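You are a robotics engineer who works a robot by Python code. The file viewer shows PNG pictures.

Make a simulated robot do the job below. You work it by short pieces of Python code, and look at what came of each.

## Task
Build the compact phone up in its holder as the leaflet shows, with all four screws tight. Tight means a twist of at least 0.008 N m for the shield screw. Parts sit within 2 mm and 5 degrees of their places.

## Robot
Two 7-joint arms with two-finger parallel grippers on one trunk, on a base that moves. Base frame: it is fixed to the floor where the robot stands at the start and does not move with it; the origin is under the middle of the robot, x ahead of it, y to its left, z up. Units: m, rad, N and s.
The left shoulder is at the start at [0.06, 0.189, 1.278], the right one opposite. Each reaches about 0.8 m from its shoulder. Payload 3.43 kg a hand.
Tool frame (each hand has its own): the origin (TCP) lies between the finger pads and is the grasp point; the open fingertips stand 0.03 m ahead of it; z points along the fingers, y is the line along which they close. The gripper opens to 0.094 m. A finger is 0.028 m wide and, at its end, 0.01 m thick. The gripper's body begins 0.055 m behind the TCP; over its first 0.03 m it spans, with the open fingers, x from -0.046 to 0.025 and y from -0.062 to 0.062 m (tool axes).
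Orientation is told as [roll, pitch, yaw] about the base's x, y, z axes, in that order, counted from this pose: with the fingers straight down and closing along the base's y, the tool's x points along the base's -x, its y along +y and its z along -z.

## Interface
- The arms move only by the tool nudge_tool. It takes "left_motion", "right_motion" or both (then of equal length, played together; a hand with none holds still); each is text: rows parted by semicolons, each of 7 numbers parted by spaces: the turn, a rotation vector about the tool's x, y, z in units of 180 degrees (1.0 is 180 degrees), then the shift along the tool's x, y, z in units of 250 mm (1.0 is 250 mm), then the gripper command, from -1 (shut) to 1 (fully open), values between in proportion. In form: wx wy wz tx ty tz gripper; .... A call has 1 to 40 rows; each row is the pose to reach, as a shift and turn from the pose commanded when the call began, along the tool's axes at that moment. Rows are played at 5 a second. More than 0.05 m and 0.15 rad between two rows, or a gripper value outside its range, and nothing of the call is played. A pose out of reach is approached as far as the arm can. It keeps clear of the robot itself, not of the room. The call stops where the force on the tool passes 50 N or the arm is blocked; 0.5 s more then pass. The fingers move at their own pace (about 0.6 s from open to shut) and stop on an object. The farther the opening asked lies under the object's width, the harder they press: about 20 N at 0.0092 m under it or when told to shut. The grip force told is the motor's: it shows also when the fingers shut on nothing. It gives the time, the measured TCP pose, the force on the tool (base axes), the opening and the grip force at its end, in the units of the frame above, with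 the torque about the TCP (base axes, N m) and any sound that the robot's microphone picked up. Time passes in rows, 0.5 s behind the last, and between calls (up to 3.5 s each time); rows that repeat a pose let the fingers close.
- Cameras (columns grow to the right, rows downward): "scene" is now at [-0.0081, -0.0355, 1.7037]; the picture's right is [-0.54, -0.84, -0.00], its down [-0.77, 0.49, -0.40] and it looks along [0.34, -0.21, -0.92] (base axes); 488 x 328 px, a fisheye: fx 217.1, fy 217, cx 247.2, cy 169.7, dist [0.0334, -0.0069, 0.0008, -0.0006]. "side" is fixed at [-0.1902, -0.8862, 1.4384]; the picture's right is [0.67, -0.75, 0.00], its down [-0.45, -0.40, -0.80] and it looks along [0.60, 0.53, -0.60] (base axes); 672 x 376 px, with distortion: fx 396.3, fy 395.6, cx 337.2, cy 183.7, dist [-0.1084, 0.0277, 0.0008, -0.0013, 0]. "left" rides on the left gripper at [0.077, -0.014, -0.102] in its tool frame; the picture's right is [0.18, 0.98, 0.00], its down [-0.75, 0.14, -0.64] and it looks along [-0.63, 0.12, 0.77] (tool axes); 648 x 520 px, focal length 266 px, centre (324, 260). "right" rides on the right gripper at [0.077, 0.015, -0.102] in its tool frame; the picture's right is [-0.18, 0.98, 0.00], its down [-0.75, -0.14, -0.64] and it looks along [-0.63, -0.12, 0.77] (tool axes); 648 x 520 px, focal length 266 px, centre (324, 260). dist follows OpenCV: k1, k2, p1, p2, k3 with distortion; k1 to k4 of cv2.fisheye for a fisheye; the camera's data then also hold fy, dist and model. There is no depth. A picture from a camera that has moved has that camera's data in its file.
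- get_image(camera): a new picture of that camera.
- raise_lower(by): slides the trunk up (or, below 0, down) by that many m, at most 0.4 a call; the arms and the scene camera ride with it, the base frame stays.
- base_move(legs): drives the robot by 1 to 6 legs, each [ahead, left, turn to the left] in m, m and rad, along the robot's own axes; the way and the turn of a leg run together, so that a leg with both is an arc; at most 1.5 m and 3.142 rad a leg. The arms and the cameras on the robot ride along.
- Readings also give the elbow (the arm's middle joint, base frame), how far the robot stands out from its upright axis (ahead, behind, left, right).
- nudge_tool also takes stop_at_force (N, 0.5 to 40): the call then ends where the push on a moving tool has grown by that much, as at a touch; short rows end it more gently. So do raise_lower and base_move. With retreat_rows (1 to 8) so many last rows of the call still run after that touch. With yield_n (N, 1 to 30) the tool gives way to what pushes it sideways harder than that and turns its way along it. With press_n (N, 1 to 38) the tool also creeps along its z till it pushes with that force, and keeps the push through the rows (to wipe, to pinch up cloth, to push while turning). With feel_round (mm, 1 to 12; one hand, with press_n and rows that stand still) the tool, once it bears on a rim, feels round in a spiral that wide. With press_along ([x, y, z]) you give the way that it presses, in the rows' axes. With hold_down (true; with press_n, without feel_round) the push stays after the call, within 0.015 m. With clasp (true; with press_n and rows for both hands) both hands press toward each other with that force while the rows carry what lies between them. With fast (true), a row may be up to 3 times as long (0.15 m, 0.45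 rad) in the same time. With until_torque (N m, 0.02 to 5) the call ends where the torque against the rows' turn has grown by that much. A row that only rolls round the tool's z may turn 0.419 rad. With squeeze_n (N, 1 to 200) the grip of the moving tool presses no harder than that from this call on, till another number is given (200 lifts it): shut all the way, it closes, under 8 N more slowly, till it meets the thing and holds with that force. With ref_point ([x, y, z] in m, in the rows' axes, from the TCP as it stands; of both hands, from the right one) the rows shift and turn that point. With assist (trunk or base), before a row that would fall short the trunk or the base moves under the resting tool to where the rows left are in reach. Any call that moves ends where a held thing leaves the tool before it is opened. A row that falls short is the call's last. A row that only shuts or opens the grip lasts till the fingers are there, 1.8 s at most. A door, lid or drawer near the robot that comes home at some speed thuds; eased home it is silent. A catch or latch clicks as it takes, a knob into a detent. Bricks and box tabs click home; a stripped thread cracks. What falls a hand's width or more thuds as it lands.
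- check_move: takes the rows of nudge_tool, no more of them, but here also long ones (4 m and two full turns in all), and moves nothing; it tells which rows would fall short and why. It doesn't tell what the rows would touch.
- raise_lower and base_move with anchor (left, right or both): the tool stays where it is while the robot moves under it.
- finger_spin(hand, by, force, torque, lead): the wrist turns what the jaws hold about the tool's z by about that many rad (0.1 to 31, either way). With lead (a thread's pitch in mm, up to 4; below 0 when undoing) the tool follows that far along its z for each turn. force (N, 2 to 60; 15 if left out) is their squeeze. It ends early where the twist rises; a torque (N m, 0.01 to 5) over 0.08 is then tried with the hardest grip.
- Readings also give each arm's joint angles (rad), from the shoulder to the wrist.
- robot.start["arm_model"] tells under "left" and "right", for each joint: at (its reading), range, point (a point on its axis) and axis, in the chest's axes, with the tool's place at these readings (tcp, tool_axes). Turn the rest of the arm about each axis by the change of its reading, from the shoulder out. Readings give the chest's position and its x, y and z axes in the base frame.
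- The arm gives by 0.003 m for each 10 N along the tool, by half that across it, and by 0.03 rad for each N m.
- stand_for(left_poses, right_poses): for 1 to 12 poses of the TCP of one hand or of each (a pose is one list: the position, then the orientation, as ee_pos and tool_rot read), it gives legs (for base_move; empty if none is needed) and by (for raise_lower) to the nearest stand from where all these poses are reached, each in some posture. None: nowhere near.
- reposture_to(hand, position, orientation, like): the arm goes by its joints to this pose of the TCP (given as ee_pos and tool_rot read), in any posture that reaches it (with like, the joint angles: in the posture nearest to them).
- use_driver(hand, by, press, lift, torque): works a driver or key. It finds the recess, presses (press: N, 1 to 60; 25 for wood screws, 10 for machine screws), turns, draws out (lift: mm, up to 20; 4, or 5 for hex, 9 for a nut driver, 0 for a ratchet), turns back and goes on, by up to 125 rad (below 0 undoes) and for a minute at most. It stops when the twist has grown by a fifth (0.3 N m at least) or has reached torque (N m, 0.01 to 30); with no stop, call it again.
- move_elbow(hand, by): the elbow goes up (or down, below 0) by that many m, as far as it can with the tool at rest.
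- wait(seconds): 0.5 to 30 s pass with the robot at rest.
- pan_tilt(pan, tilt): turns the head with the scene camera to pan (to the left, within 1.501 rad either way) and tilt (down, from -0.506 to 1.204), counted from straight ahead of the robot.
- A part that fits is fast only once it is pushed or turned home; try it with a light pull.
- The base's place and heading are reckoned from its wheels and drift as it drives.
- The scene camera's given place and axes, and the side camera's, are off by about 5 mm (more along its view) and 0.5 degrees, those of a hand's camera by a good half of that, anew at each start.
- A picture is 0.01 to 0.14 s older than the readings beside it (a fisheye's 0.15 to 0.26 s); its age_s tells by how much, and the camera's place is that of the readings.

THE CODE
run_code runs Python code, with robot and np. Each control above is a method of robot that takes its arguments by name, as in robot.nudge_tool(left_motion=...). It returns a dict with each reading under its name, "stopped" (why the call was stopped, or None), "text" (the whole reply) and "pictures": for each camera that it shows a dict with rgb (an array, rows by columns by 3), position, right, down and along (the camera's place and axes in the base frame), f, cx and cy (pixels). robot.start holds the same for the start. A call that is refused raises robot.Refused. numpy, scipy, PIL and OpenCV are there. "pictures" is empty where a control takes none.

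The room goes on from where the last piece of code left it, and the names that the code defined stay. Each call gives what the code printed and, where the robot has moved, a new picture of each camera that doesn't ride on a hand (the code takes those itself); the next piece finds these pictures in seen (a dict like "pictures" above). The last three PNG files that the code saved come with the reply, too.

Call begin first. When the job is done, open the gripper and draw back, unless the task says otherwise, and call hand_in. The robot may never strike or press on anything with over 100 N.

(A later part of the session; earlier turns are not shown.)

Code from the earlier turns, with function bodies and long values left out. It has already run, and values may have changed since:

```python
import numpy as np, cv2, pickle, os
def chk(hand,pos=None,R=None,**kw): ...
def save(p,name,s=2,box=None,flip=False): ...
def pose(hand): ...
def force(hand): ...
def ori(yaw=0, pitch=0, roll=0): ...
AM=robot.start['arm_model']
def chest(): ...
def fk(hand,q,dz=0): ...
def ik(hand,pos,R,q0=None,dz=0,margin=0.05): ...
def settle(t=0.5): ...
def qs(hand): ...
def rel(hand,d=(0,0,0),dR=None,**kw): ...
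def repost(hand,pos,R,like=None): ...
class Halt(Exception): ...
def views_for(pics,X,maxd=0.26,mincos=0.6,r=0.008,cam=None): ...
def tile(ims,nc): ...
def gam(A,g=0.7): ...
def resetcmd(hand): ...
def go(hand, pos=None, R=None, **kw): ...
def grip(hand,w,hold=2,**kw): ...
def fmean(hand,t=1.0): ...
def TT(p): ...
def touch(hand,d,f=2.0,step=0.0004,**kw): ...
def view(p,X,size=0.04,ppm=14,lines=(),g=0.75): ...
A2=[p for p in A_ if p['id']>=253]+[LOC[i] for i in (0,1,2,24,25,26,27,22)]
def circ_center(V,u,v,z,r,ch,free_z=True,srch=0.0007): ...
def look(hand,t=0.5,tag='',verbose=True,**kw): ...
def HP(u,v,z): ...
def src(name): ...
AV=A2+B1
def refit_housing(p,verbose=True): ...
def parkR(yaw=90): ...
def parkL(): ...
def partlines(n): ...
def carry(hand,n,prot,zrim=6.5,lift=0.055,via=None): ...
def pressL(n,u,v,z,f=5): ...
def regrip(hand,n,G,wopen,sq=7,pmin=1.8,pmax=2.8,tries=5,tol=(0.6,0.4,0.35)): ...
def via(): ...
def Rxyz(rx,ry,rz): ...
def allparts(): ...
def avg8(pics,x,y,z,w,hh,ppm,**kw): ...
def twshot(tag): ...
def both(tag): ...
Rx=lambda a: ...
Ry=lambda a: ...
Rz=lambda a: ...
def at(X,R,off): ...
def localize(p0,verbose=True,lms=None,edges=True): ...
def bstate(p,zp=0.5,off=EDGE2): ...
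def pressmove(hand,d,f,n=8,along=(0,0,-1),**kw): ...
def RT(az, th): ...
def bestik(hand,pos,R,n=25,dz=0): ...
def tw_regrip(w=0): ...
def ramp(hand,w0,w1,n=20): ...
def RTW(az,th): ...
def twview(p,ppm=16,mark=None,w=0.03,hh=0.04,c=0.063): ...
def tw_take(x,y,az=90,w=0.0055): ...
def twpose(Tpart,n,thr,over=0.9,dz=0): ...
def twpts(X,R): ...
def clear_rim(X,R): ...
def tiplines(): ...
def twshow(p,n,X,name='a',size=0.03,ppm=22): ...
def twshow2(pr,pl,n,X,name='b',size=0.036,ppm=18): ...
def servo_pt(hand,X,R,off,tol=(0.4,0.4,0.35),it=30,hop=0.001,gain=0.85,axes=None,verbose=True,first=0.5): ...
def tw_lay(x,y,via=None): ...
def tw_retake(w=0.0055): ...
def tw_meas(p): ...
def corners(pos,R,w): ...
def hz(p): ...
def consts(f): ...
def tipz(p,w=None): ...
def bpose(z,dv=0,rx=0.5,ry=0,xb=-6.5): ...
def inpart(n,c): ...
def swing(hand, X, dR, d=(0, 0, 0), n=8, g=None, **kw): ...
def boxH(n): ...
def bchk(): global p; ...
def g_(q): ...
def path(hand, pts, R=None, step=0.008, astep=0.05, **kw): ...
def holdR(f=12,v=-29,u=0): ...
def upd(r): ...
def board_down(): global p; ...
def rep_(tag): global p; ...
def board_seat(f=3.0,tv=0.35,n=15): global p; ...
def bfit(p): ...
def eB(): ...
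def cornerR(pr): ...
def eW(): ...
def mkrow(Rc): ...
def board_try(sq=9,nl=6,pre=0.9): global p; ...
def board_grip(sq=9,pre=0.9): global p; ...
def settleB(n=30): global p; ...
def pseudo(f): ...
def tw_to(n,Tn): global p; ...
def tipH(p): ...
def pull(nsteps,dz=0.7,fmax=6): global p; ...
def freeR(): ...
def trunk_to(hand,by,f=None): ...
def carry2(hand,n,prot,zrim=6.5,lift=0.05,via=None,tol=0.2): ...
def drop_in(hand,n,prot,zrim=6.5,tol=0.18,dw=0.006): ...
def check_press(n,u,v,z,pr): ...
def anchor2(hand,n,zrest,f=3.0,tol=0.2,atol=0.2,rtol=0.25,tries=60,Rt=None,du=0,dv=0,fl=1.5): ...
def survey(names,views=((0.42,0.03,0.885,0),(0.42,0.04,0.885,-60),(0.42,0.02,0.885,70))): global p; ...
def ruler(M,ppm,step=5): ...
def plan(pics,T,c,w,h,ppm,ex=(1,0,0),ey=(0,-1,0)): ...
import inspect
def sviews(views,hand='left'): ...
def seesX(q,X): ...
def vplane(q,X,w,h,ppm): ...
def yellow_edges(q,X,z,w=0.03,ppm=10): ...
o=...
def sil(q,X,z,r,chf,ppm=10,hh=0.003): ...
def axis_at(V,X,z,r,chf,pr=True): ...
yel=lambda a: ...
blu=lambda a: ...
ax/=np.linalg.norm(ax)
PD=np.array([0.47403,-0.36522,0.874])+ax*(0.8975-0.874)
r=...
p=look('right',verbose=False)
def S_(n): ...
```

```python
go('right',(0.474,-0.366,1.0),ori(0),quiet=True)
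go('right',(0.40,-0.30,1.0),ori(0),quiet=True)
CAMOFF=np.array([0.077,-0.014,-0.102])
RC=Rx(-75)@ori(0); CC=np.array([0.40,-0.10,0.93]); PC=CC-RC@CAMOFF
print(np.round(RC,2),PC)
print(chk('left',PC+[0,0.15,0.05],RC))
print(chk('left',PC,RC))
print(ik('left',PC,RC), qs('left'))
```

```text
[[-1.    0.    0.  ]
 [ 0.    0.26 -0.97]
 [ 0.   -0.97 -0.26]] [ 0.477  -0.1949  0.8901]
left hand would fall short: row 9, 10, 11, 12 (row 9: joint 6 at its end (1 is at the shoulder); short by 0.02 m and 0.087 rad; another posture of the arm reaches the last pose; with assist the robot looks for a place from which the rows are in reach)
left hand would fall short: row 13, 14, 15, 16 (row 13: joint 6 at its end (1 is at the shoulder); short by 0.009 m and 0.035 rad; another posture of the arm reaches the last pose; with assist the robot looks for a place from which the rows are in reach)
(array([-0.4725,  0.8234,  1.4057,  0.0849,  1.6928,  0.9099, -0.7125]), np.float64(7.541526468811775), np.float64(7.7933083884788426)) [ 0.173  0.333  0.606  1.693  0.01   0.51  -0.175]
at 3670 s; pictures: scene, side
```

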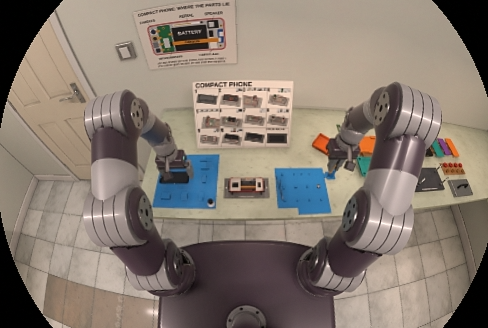

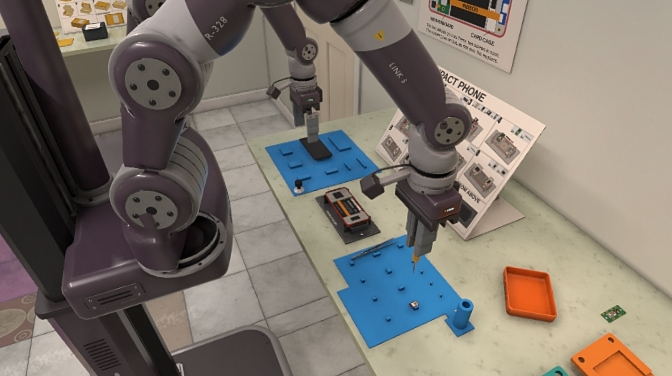

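```python
print(np.round(AM['left']['range'],2)); print(np.round(AM['right']['range'],2)); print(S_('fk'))
def lpose(X,psi,tilt,roll,d,al):
    R=Rz(psi)@Ry(-tilt)@ori(0)@Rz(roll)
    l=R@np.array([-np.sin(np.radians(al)),0,np.cos(np.radians(al))])
    Cc=np.asarray(X)-d*l
    return Cc-R@CAMOFF,R,Cc
for psi in(-60,-45,-30,-15):
    for tilt in(55,65,75):
        out=[]
        for roll in(-90,0,90):
            P,R,Cc=lpose((0.43,-0.10,0.915),psi,tilt,roll,0.065,10)
            q,e,a=ik('left',P,R); out.append('%d: e%.1f q6 %.2f'%(roll,e+a,q[5]))
        print(psi,tilt,out)
```

```text
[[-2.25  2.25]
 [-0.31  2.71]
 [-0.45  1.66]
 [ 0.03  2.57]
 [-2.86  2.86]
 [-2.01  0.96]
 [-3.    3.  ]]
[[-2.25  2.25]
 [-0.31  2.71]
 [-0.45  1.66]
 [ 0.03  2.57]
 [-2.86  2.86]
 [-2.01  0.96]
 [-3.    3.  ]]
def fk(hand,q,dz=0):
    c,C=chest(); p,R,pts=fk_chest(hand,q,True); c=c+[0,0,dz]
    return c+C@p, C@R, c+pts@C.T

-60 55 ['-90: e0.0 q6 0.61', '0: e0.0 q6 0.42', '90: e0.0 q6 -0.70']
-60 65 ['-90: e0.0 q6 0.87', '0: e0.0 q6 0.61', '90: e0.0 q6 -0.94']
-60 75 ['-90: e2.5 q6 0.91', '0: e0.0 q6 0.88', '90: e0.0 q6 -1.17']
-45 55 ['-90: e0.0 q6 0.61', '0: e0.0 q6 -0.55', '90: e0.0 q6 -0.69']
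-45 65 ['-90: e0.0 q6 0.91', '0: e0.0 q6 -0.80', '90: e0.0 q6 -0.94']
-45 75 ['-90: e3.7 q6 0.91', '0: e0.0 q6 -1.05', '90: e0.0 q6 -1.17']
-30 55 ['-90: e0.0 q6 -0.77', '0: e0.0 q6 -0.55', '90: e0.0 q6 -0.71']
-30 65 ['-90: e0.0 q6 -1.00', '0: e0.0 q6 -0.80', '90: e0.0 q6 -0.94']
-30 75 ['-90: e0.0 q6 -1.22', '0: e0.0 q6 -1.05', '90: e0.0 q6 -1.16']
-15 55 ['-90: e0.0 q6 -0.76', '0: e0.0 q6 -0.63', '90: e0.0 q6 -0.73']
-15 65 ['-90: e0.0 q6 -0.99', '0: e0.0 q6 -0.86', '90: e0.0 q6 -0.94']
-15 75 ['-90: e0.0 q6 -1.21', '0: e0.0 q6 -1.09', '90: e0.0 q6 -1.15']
at 3670 s; pictures: none, as the robot has not moved
```

```python
XC=np.array([0.44,-0.10,0.925])
P1,R1,C1=lpose(XC+[-0.03,0.15,0.05],-35,70,0,0.065,10)
P2,R2,C2=lpose(XC,-40,75,90,0.065,10)
print(np.round(P1,3),np.round(P2,3),np.round(C2,3))
P1=np.array([0.45,0.12,0.97])
print(chk('left',P1,R1))
go('left',P1,R1,grip=-1,quiet=True); print(qs('left'))
print(chk('left',P2+[0,0.08,0.03],R2)); print(chk('left',P2,R2))
```

```text
[0.466 0.028 1.024] [ 0.429 -0.176  0.929] [ 0.4   -0.052  0.942]
every row is in reach
[ 0.152 -0.297  1.642  1.473  2.26   0.967 -2.871]
left hand would fall short: row 1, 2, 3, 4, 5, 6, 7, 8, 9, 10, 11, 12, 13, 14, 15 (row 1: joint 2, 3, 6 at its end (1 is at the shoulder); short by 0.005 m and 0.07 rad; another posture of the arm reaches the last pose; with assist the robot looks for a place from which the rows are in reach)
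left hand would fall short: row 1, 2, 3, 4, 5, 6, 7, 8, 9, 10, 11, 12, 13, 14, 15 (row 1: joint 2, 3, 6 at its end (1 is at the shoulder); short by 0.017 m and 0.122 rad; another posture of the arm reaches the last pose; with assist the robot looks for a place from which the rows are in reach)
at 3673 s; pictures: scene, side
```

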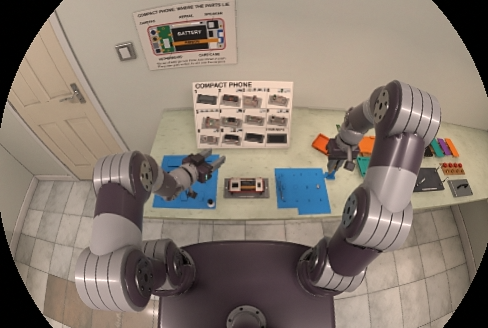

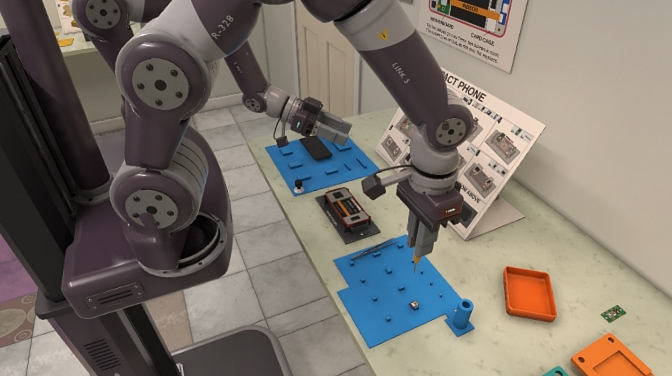

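```python
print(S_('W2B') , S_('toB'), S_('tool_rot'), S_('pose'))
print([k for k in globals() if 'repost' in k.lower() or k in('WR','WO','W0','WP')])
qn=np.array([0.173,0.333,0.606,1.693,0.01,-0.5,-0.175])
P1b=np.array([0.47,0.14,1.05])
print(chk('left',P1b,R1)); print(ik('left',P1b,R1,qn)); print(ik('left',P2,R2,qn))
```

```text
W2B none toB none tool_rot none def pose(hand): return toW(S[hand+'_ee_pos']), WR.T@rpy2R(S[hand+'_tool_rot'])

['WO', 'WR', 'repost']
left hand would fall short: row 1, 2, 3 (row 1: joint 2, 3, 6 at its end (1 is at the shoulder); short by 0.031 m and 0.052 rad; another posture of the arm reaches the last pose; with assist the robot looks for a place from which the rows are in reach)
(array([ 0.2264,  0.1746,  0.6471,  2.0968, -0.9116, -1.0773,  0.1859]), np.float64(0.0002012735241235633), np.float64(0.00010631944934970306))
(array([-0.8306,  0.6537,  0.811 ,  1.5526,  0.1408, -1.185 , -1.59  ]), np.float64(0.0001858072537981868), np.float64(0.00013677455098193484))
at 3675 s; pictures: scene, side
```

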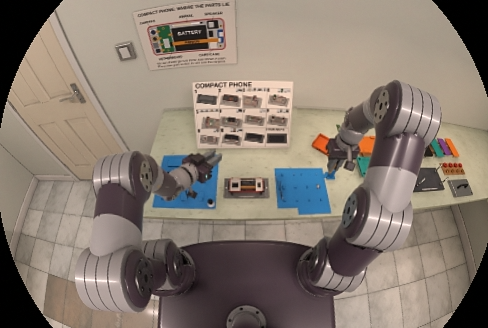

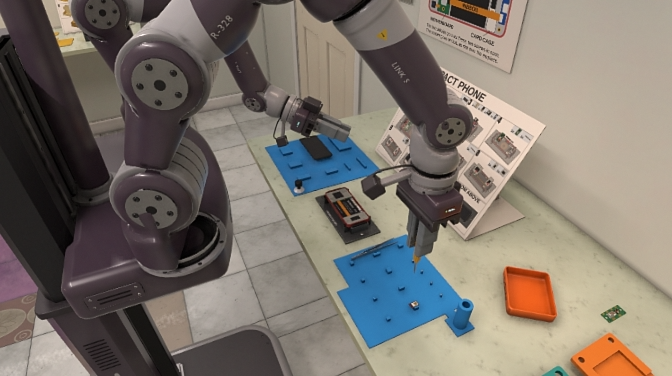

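```python
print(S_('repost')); settle(0.5); q0=qs('left'); print(q0, pose('left')[0])
q1=ik('left',P1b,R1,qn)[0]
for t in np.linspace(0,1,9):
    P,R,pts=fk('left',q0+(q1-q0)*t); print(np.round(P+R[:,2]*0.03,3),np.round(P+R@CAMOFF,3))
```

```text
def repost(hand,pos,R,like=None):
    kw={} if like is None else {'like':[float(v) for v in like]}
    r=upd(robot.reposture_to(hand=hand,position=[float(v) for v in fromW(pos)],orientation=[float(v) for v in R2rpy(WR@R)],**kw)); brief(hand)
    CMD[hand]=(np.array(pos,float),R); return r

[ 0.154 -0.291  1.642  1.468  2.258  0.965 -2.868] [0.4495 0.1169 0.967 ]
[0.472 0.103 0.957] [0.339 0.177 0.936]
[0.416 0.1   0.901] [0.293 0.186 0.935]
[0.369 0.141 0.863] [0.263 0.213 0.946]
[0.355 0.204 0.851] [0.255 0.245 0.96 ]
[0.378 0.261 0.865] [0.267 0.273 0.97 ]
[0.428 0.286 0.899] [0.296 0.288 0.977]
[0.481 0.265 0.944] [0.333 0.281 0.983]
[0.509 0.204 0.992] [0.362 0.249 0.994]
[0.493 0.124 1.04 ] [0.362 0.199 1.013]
at 3676 s; pictures: scene, side
```

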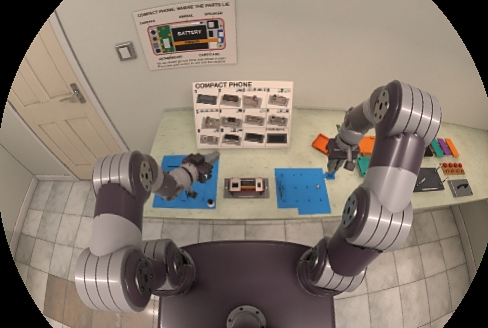

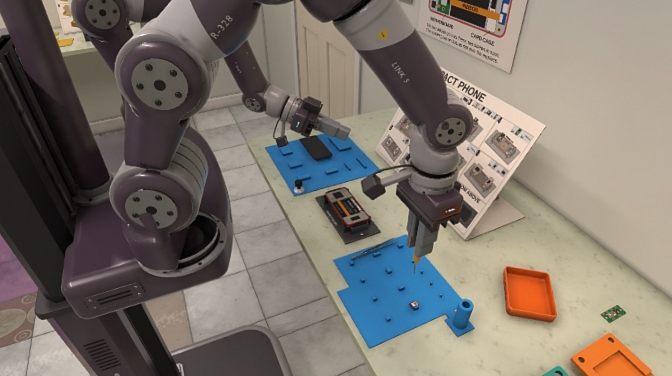

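```python
resetcmd('left')
print(chk('left',(0.42,0.25,0.99),ori(0)))
go('left',(0.42,0.25,0.99),ori(0),quiet=True); settle(0.5); q0=qs('left'); print(q0)
P1b=np.array([0.47,0.12,1.02]); q1=ik('left',P1b,R1,qn)[0]; print(q1)
for t in np.linspace(0,1,7):
    P,R,pts=fk('left',q0+(q1-q0)*t); print(np.round(P+R[:,2]*0.03,3),np.round(P+R@CAMOFF,3))
```

```text
every row is in reach
[ 0.195  0.379  0.276  1.92   0.051  0.532 -0.239]
[ 0.1506  0.2651  0.7718  2.0087 -0.7856 -1.1527  0.0701]
[0.419 0.256 0.96 ] [0.336 0.245 1.089]
[0.45  0.271 0.946] [0.344 0.256 1.056]
[0.481 0.267 0.942] [0.355 0.26  1.029]
[0.505 0.243 0.947] [0.365 0.254 1.008]
[0.518 0.204 0.96 ] [0.372 0.237 0.993]
[0.514 0.154 0.981] [0.372 0.211 0.984]
[0.493 0.104 1.01 ] [0.362 0.179 0.983]
at 3680 s; pictures: scene, side
```

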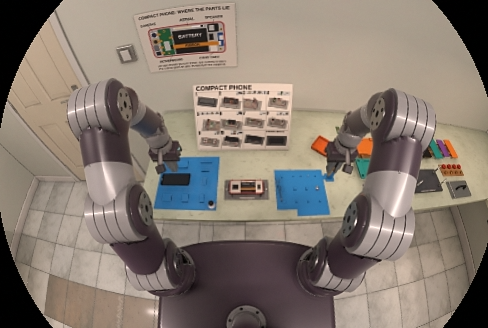

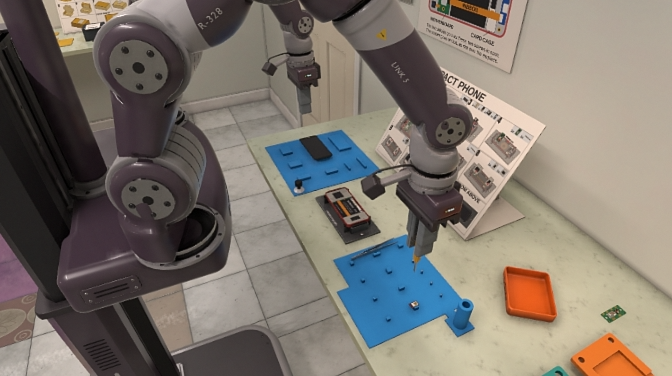

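```python
print(chest()[0])
repost('left',P1b,R1,like=q1); print(qs('left'))
XC=np.array([0.43,-0.10,0.925])
P2,R2,C2=lpose(XC,-30,75,-90,0.065,10); print(np.round(P2,3),np.round(C2,3))
t=chk('left',P2+[0,0.08,0.04],R2); print(t)
assert 'every row' in t
go('left',P2+[0,0.08,0.04],R2,quiet=True); print(qs('left'))
t=chk('left',P2,R2); print(t); assert 'every row' in t
go('left',P2,R2,quiet=True); pl=look('left'); print(chest()[0])
save(pl,'c',1.5)
```

```text
[-0.0009  0.0017  1.1522]
left p [0.4711 0.1207 1.0185] ypr [-35.18  69.73   0.06] F [ 0.1  0.3 -0.8] w 0.0 gf 0.1 stop 
[ 0.162  0.297  0.672  2.08  -0.796 -1.154  0.068]
[ 0.491 -0.06   0.902] [ 0.371 -0.079  0.942]
every row is in reach
[-0.265  0.689  0.679  1.878 -0.251 -1.412  1.545]
every row is in reach
  loc left 2405 n 97 med 0.14 d [-1.92  1.35 -0.67 -0.41 -0.61  0.46] sd [0.06 0.06 0.07] tcp [491.88 -59.67 903.  ] [ 59.88   0.04 -75.01]
[-0.0002 -0.0005  1.1467]
at 3687 s; pictures: scene, side, c.png
```

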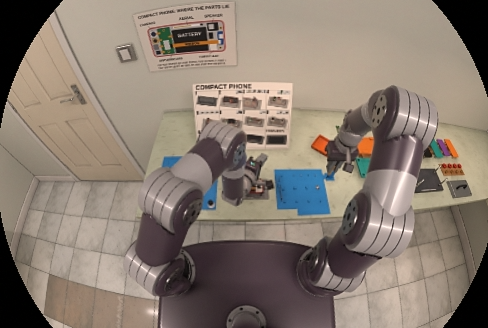

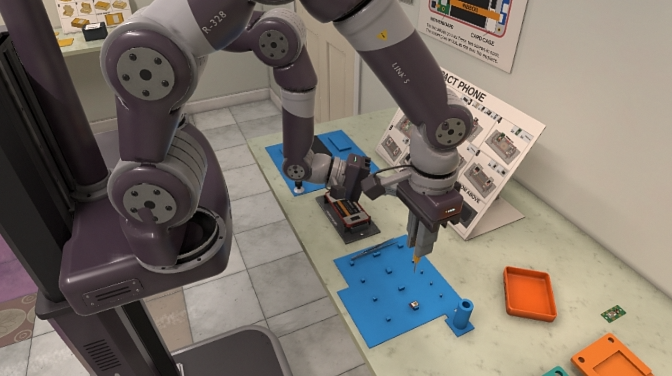

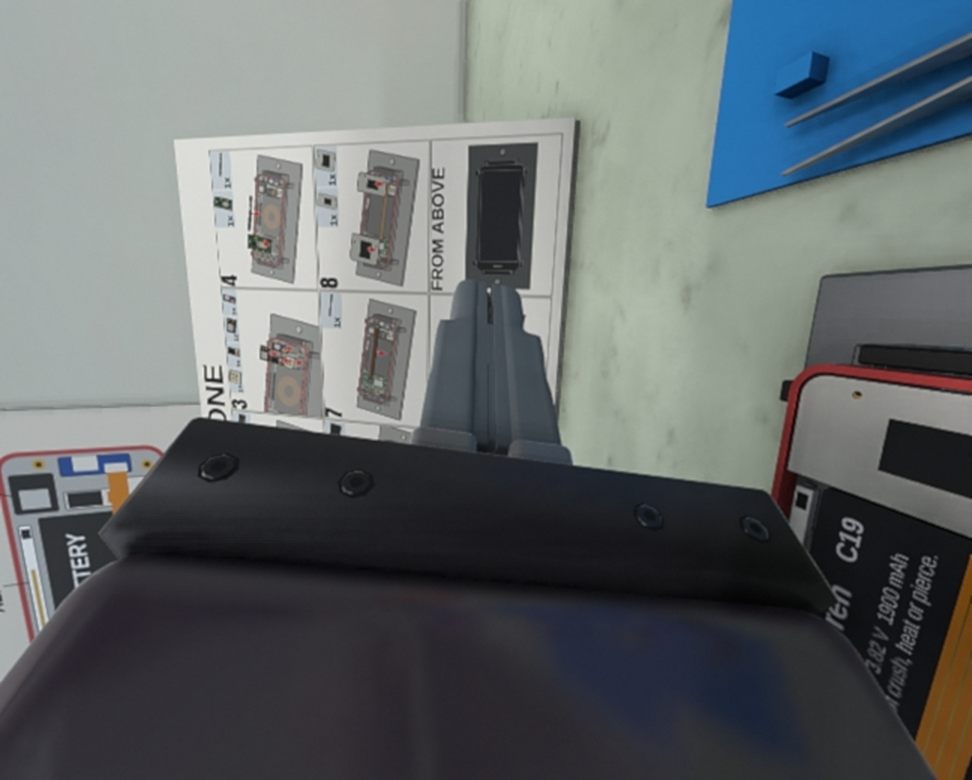

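```python
TIP=np.array([0,0,0.094])
def gotip(X,R,**kw): return go('right',np.asarray(X)-R@TIP,R,**kw)
gotip((0.42,-0.20,0.93),ori(45),quiet=True); pr=look('right')
gotip(XC+[0,-0.02,0],ori(45),step=0.01,quiet=True); gotip(XC,ori(45),step=0.004,stop_at_force=3,quiet=True)
pr=look('right'); pl=look('left',0)
save(pl,'b',1.5)
def tipw(pr): return (TT(pr)@np.r_[TIP,1])[:3]
save(tile([view(pl,tipw(pr)+[0,0,0.004],0.024,30),view(pr,tipw(pr),0.024,30)],2),'c',1)
```

```text
localize: weak fix [0.55 0.55 0.55]
  loc right 2407 n 8 med 0.03 d [ 0.33  0.66  0.06  0.26 -0.14  0.08] sd [0.2  0.18 0.54] tcp [ 429.86 -100.31 1018.89] [44.6   0.23  0.09]
  loc right 2407 n 8 med 0.03 d [ 0.33  0.66  0.06  0.26 -0.14  0.08] sd [0.2  0.18 0.54] tcp [ 429.85 -100.31 1018.89] [44.6   0.23  0.09]
  localize: weak fix [0.2  0.18 0.54]
  loc left 2408 n 91 med 0.12 d [-1.21  0.64 -0.06 -0.33 -0.49 -0.48] sd [0.06 0.06 0.08] tcp [491.75 -59.08 903.07] [ 59.9    0.03 -75.05]
at 3694 s; pictures: scene, side, b.png, c.png
```

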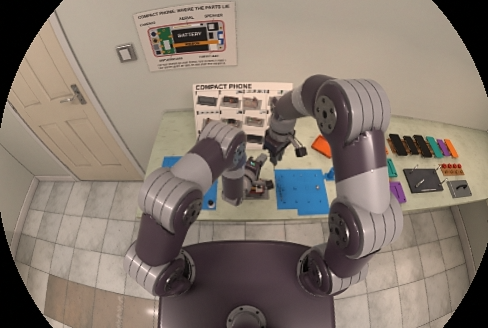

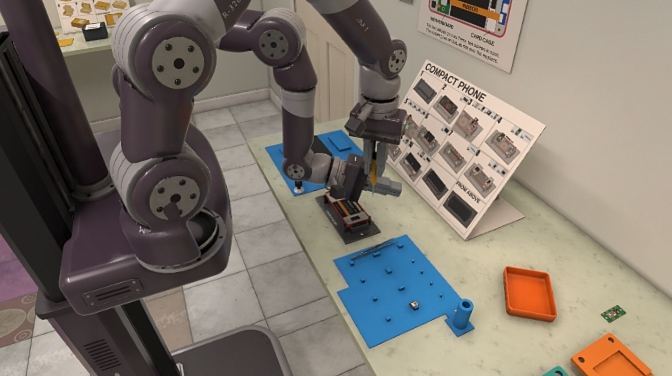

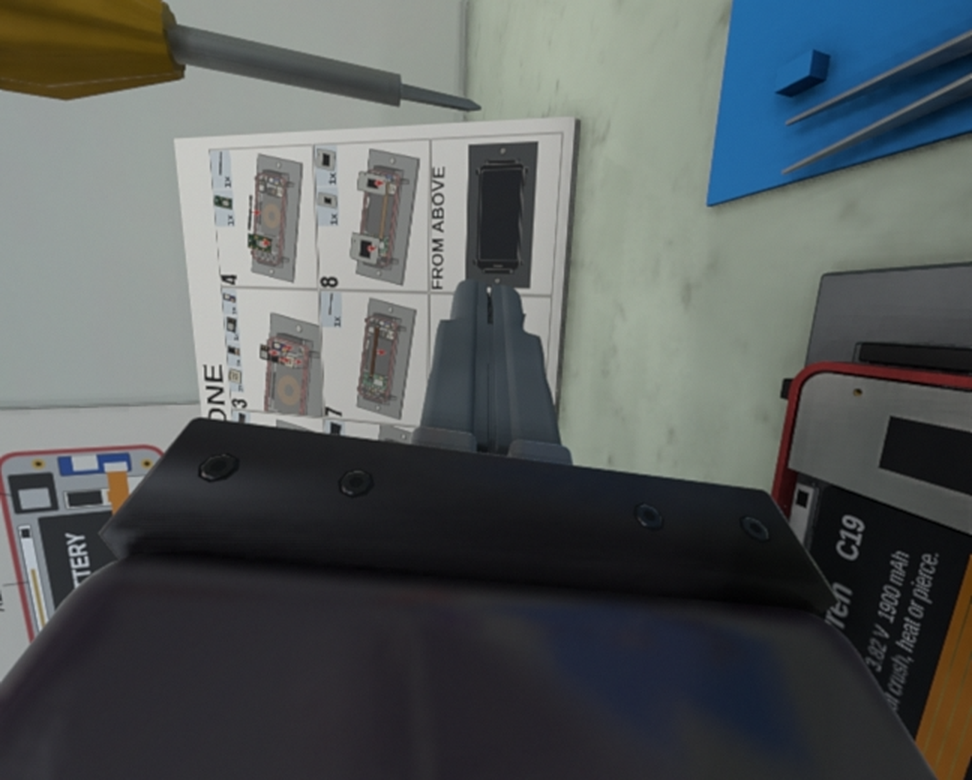

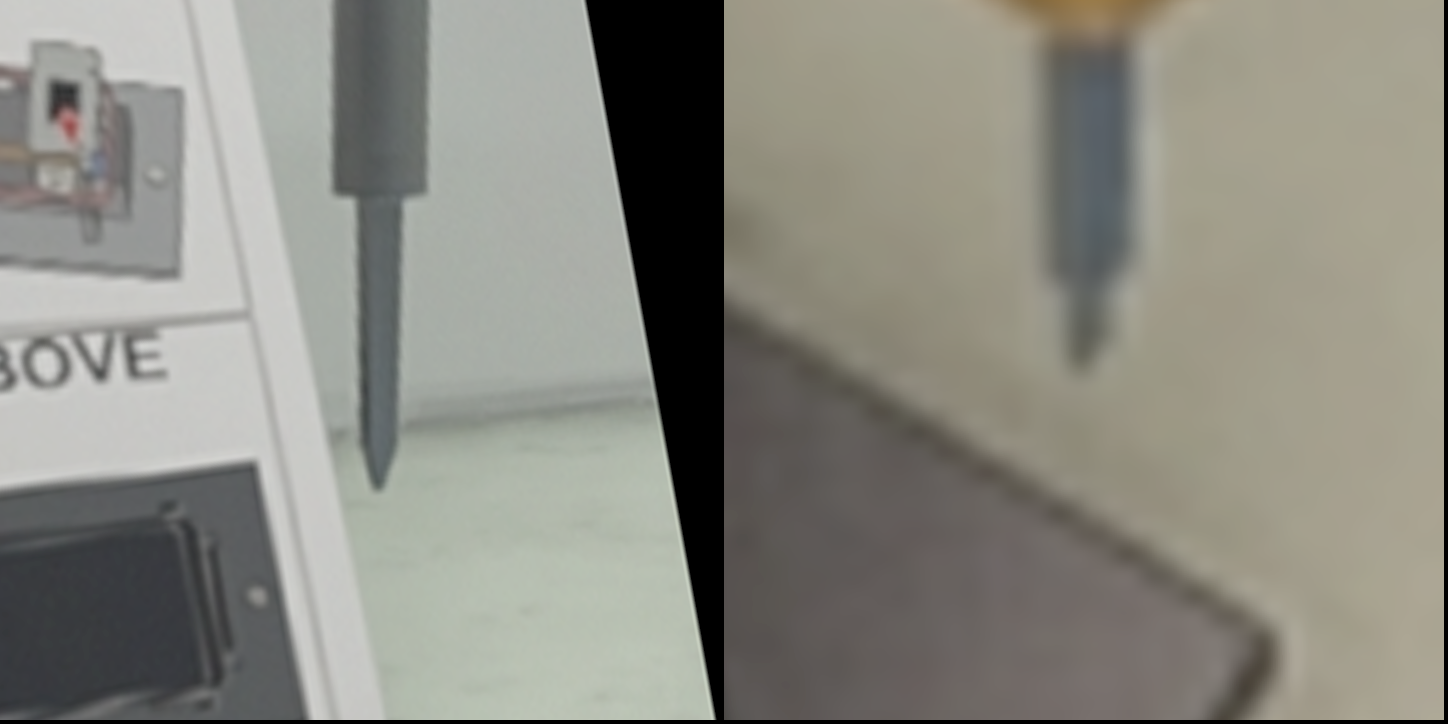

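```python
gotip(XC+[0,-0.03,0],ori(45),step=0.01,quiet=True); gotip((0.44,-0.22,0.92),ori(20),quiet=True)
gotip((0.458,-0.25,0.83),ori(0),quiet=True); pr=look('right')
gotip((0.458,-0.25,0.808),ori(0),step=0.004,stop_at_force=2,quiet=True); pr=look('right')
r=touch('right',[0,0,-0.008],f=1.5,step=0.0004); F=fmean('right',1.0); pr=look('right',0); print(r['stopped'],np.round(F,2),np.round(tipw(pr)*1e3,2))
PT=[pr]
save(view(pr,tipw(pr),0.024,30),'c',1)
```

```text
loc right 2409 n 203 med 0.09 d [ 0.08 -0.3   0.35  0.91 -0.96 -1.48] sd [0.05 0.06 0.03] tcp [ 457.16 -251.22  924.56] [ 0.25  0.16 -0.37]
  loc right 2410 n 223 med 0.10 d [ 0.75 -0.01 -0.36 -0.71  0.3  -0.13] sd [0.04 0.04 0.02] tcp [ 458.97 -249.7   901.24] [-0.03 -0.09  0.26]
right p [ 0.4588 -0.2493  0.8961] ypr [-0.06 -0.11  0.29] F [-0.3  0.3  0.4] w 0.013 gf 20.0 stop stopped in row 15 (right hand): the force on the tool change
  loc right 2411 n 209 med 0.10 d [-0.66  0.55 -0.18  0.42  0.33  1.21] sd [0.04 0.04 0.02] tcp [ 458.47 -248.63  896.64] [-0.04 -0.1   0.2 ]
stopped in row 15 (right hand): the force on the tool changed by as much as was asked; the commanded pose now lies on the row's line, as far along as the tool got [0.12 0.01 0.5 ] [ 458.32 -248.3   802.64]
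at 3705 s; pictures: scene, side, c.png
```

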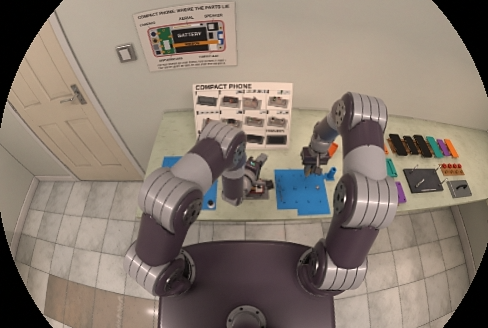

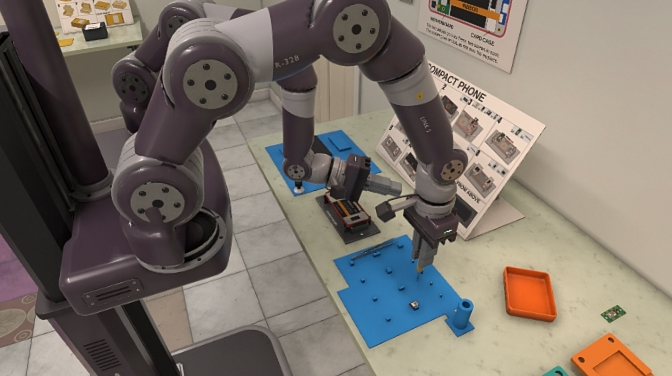

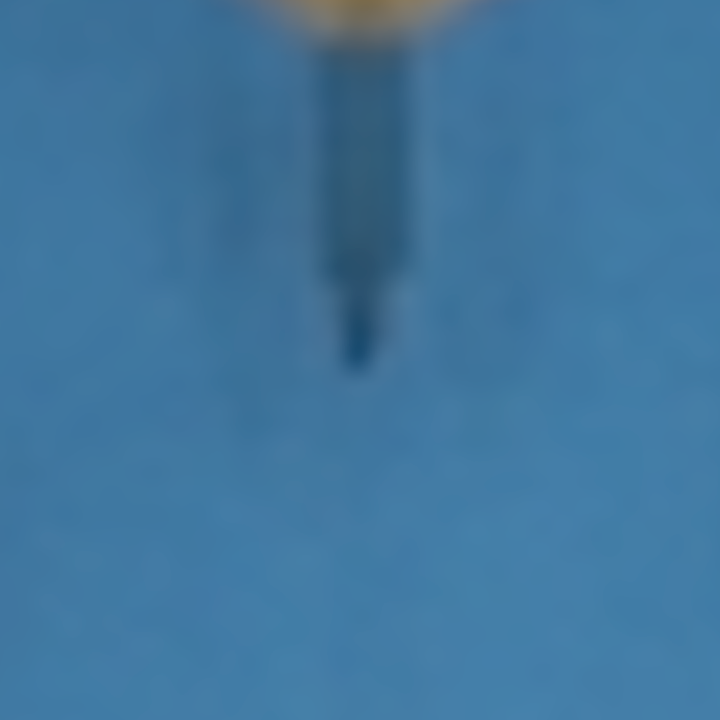

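```python
TIP=np.array([0,0,0.0938])
rel('right',[0,0,0.05],step=0.01,quiet=True)
XD=np.array([0.468,-0.142,0.86])
gotip(XD+[0,-0.04,0],ori(0),step=0.015,quiet=True)
CALV=[]
print(chk('right',XD-ori(135)@TIP,ori(135)))
for yw in (0,45,90,135,180):
    try: gotip(XD,ori(yw),step=0.008,quiet=True)
    except Halt as e: print(e); break
    pr=look('right',verbose=False); pl=look('left',0,verbose=False); CALV.append((yw,pr,pl)); print(yw,np.round(pr['sd']*1e3,2),np.round(pl['sd']*1e3,2),np.round(tipw(pr)*1e3,2),qs('right')[6])
save(tile([view(pl,tipw(pr)+[0,0,0.008],0.03,14) for yw,pr,pl in CALV],3),'c',1)
```

```text
every row is in reach
0 [0.12 0.12 0.11] [0.07 0.07 0.08] [ 468.07 -141.35  859.79] 0.108
45 [0.09 0.09 0.04] [0.07 0.07 0.08] [ 469.22 -142.    859.56] -0.665
90 [0.11 0.11 0.07] [0.07 0.07 0.08] [ 467.78 -142.83  860.76] -1.461
135 [0.1  0.11 0.09] [0.07 0.07 0.08] [ 467.61 -141.14  860.18] -2.234
180 [0.1  0.09 0.07] [0.08 0.07 0.08] [ 467.78 -141.92  859.37] -3.014
at 3721 s; pictures: scene, side, c.png
```

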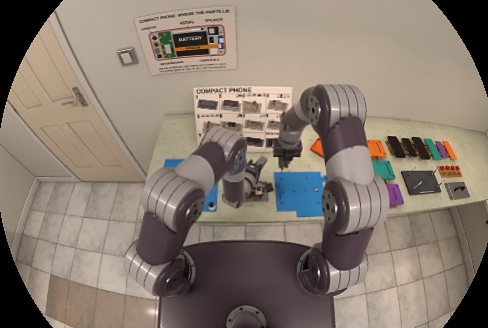

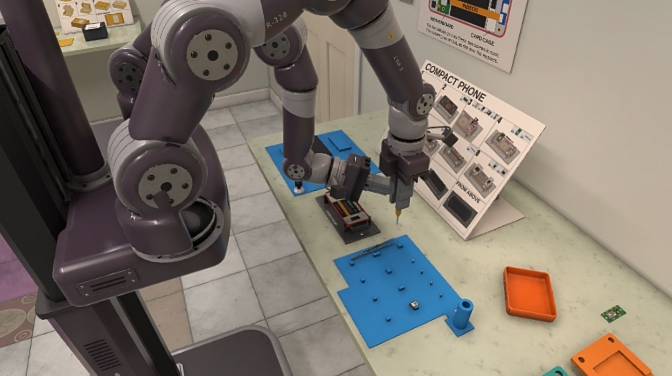

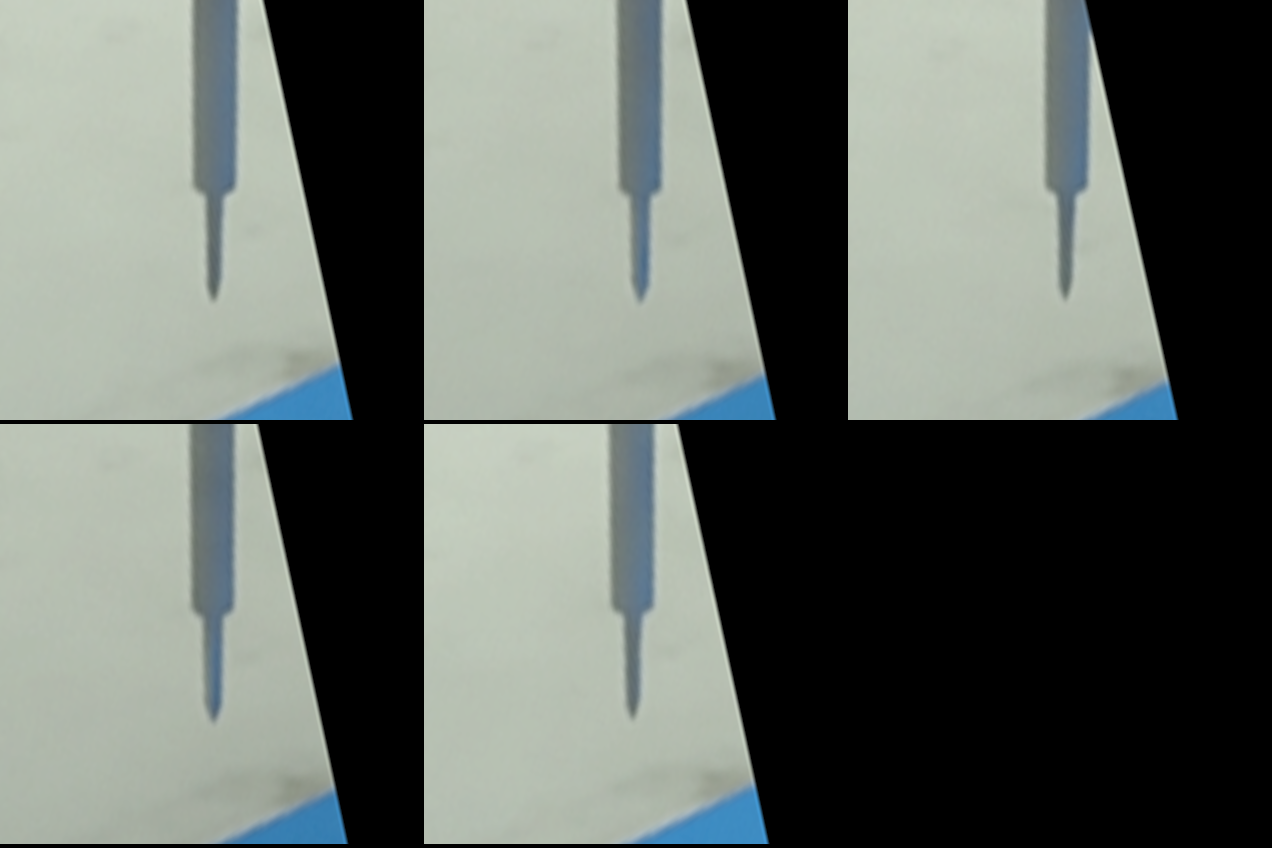

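```python
def bitprof(pl,pr,zs,ppm=20,hh=0.003,w=0.007):
    T=TT(pr); X=(T@np.r_[TIP[0],TIP[1],zs,1])[:3]; A,ex=vplane(pl,X,w,hh,ppm); a=A.astype(float).mean(0)[:,1]
    bg=np.linspace(a[:14].mean(),a[-14:].mean(),len(a)); d=bg-a; th=d.max()*0.5; i=np.where(d>th)[0]
    l=i[0]-(d[i[0]]-th)/(d[i[0]]-d[i[0]-1]); r=i[-1]+(d[i[-1]]-th)/(d[i[-1]]-d[i[-1]+1])
    return ((l+r)/2-(len(a)-1)/2)/ppm,(r-l)/ppm,T[:3,:3].T@ex
for zs in(0.0905,0.087,0.080,0.074):
    o=[bitprof(pl,pr,zs) for yw,pr,pl in CALV]
    M=np.array([np.r_[e[:2],1] for _,_,e in o]); b=np.array([x[0] for x in o]); s=np.linalg.lstsq(M,b,rcond=None)[0]
    print(zs,'off',np.round(b,2),'w',np.round([x[1] for x in o],2),'sol',np.round(s,2),'res',np.round(M@s-b,2))
print([np.round(np.degrees(np.arctan2(e[1],e[0])),1) for _,_,e in o])
```

```text
0.0905 off [ 0.3   0.5   0.55  0.28 -0.05] w [1.01 1.25 0.98 1.19 0.99] sol [0.43 0.1  0.12] res [-0.01  0.03 -0.03  0.01  0.  ]
0.087 off [ 0.3   0.49  0.57  0.27 -0.05] w [1.13 1.35 1.12 1.34 1.1 ] sol [0.43 0.11 0.12] res [-0.01  0.04 -0.04  0.02 -0.  ]
0.08 off [ 0.31  0.47  0.58  0.28 -0.02] w [3.02 2.98 3.   2.96 3.02] sol [0.41 0.1  0.14] res [-0.02  0.05 -0.06  0.03 -0.  ]
Traceback (most recent call last):
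  File "code328", line 7, in <module>
    o=[bitprof(pl,pr,zs) for yw,pr,pl in CALV]
       ~~~~~~~^^^^^^^^^^
  File "code328", line 4, in bitprof
    l=i[0]-(d[i[0]]-th)/(d[i[0]]-d[i[0]-1]); r=i[-1]+(d[i[-1]]-th)/(d[i[-1]]-d[i[-1]+1])
                                                                             ~^^^^^^^^^
IndexError: index 140 is out of bounds for axis 0 with size 140
at 3721 s; pictures: none, as the robot has not moved
```

```python
TIP=np.array([0.00043,0.0001,0.0938])
gotip(XD,ori(90),quiet=True); gotip((0.46,-0.22,0.85),ori(0),quiet=True)
VS=[q for q in A2+AV]
print([(q['cam'],np.round(q['position'],2)) for q in VS][::3])
SC=[]
for y in(-201,-234,-267,-300):
    V=views_for(VS,np.array([478.8,y,810])/1e3,maxd=0.2)
    a=circ_center(V,478.8,y,808.9,2.35,None,srch=0.0008); b=circ_center(V,478.8,y,809.8,1.6,None,srch=0.0006); print(y,len(V),a,b); SC.append(a[0])
V=views_for(VS,np.array([478.8,-234,810])/1e3,maxd=0.2)
save(tile([ruler(gam(plan(V,np.eye(4),(478.8,-234,z),10,10,40,ex=(0,-1,0),ey=(-1,0,0))),40,1) for z in(808.5,809,809.5,810,810.5,811)],3),'c',1)
```

```text
[('right', array([ 0.37, -0.16,  0.96])), ('right', array([ 0.3 , -0.27,  0.96])), ('right', array([ 0.38, -0.31,  0.96])), ('right', array([ 0.42, -0.13,  0.96])), ('right', array([ 0.41, -0.15,  1.  ])), ('right', array([ 0.34, -0.23,  0.99])), ('right', array([ 0.33, -0.21,  0.99])), ('right', array([ 0.3 , -0.2 ,  0.96])), ('right', array([ 0.41, -0.25,  0.96])), ('right', array([ 0.36, -0.31,  0.96])), ('right', array([ 0.35, -0.15,  1.  ])), ('right', array([ 0.42, -0.23,  0.99])), ('right', array([ 0.41, -0.28,  0.99])), ('right', array([ 0.34, -0.34,  0.96])), ('right', array([ 0.34, -0.3 ,  0.96]))]
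-201 10 (array([ 478.41, -200.8 ,  809.91,    1.18]), 36) (array([ 478.59, -200.75,  809.7 ,    1.35]), 30)
-234 10 (array([ 477.36, -234.85,  810.71,    2.08]), 34) (array([ 478.35, -233.93,  810.49,    0.85]), 42)
-267 10 (array([ 479.63, -266.85,  807.4 ,    1.99]), 34) (array([ 479.57, -267.21,  807.76,    1.83]), 48)
-300 9 (array([ 478.27, -299.88,  809.9 ,    1.17]), 32) (array([ 477.74, -299.79,  810.69,    1.1 ]), 45)
at 3729 s; pictures: scene, side, c.png
```

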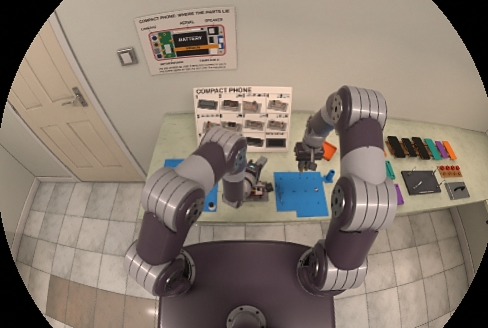

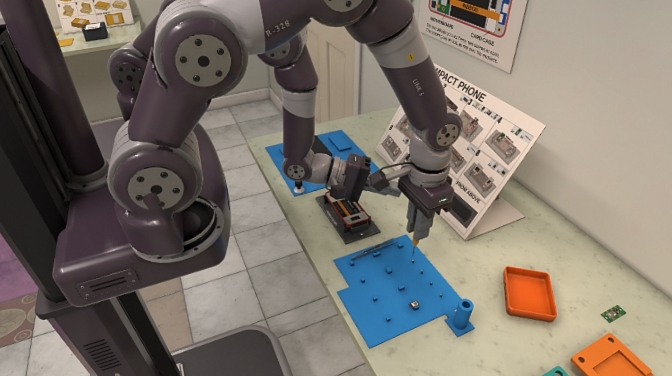

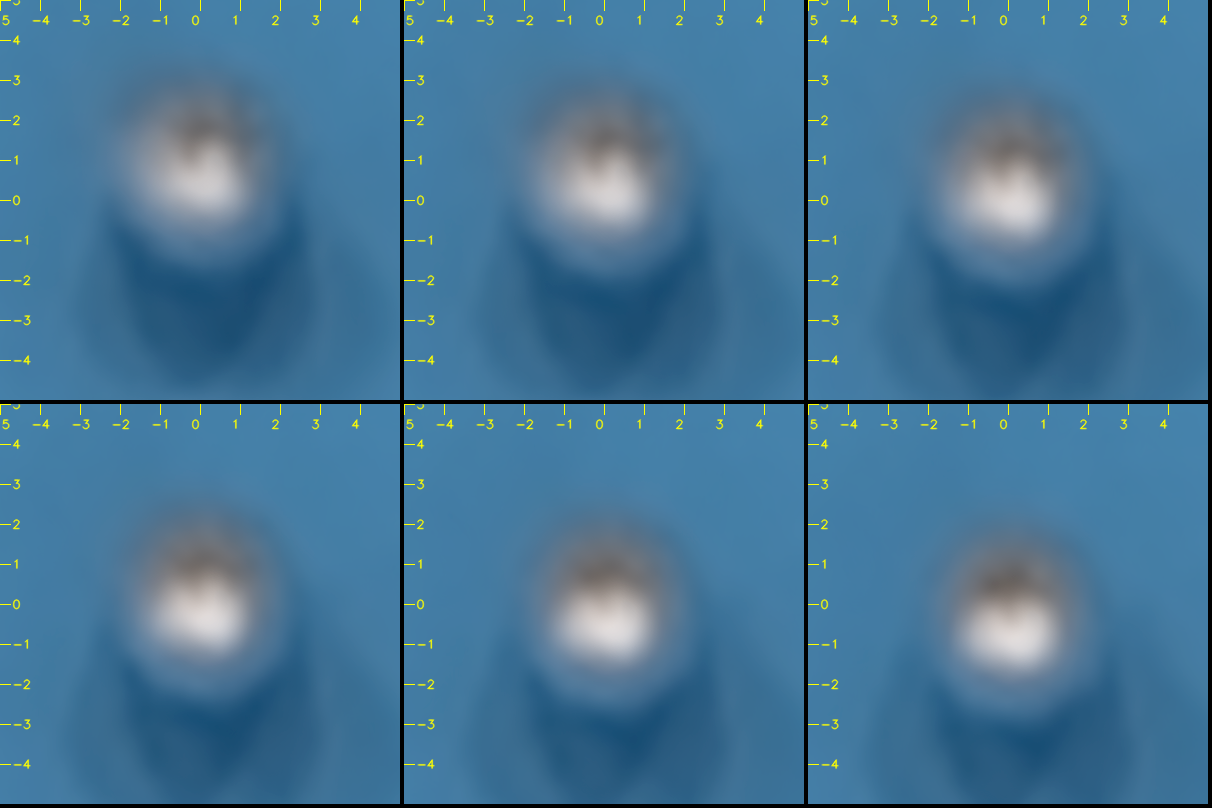

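```python
def lcam(Cc,psi,tilt=75,roll=-90,**kw):
    R=Rz(psi)@Ry(-tilt)@ori(0)@Rz(roll); P=np.asarray(Cc,float)-R@CAMOFF
    t=chk('left',P,R)
    if 'every row' not in t: raise Halt(t)
    go('left',P,R,quiet=True,**kw); return look('left',verbose=False)
gotip((0.42,-0.30,0.93),ori(0),quiet=True); gotip((0.40,-0.42,0.95),ori(0),quiet=True)
SV=[]
pl=lcam((0.415,-0.135,0.93),-45,step=0.015)
for Cc,psi in [((0.423,-0.145,0.912),-48),((0.423,-0.18,0.912),-48),((0.405,-0.215,0.912),-25),((0.40,-0.26,0.912),-20)]:
    pl=lcam(Cc,psi,step=0.008); SV.append(pl); print(np.round(pl['sd']*1e3,2),np.round(force('left'),1))
save(SV[0],'b',1.3)
save(tile([view(q,[0.4788,y,0.808],0.012,30) for y in(-0.201,-0.234,-0.267,-0.300) for q in SV],4),'c',1)
```

```text
[0.07 0.06 0.07] [-0.1 -0.6  0. ]
[0.07 0.08 0.07] [ 0.7 -0.4 -0.8]
[0.1  0.08 0.1 ] [ 0.1 -0.1 -0.7]
[0.17 0.07 0.17] [-0.7  0.6 -0.9]
at 3742 s; pictures: scene, side, b.png, c.png
```

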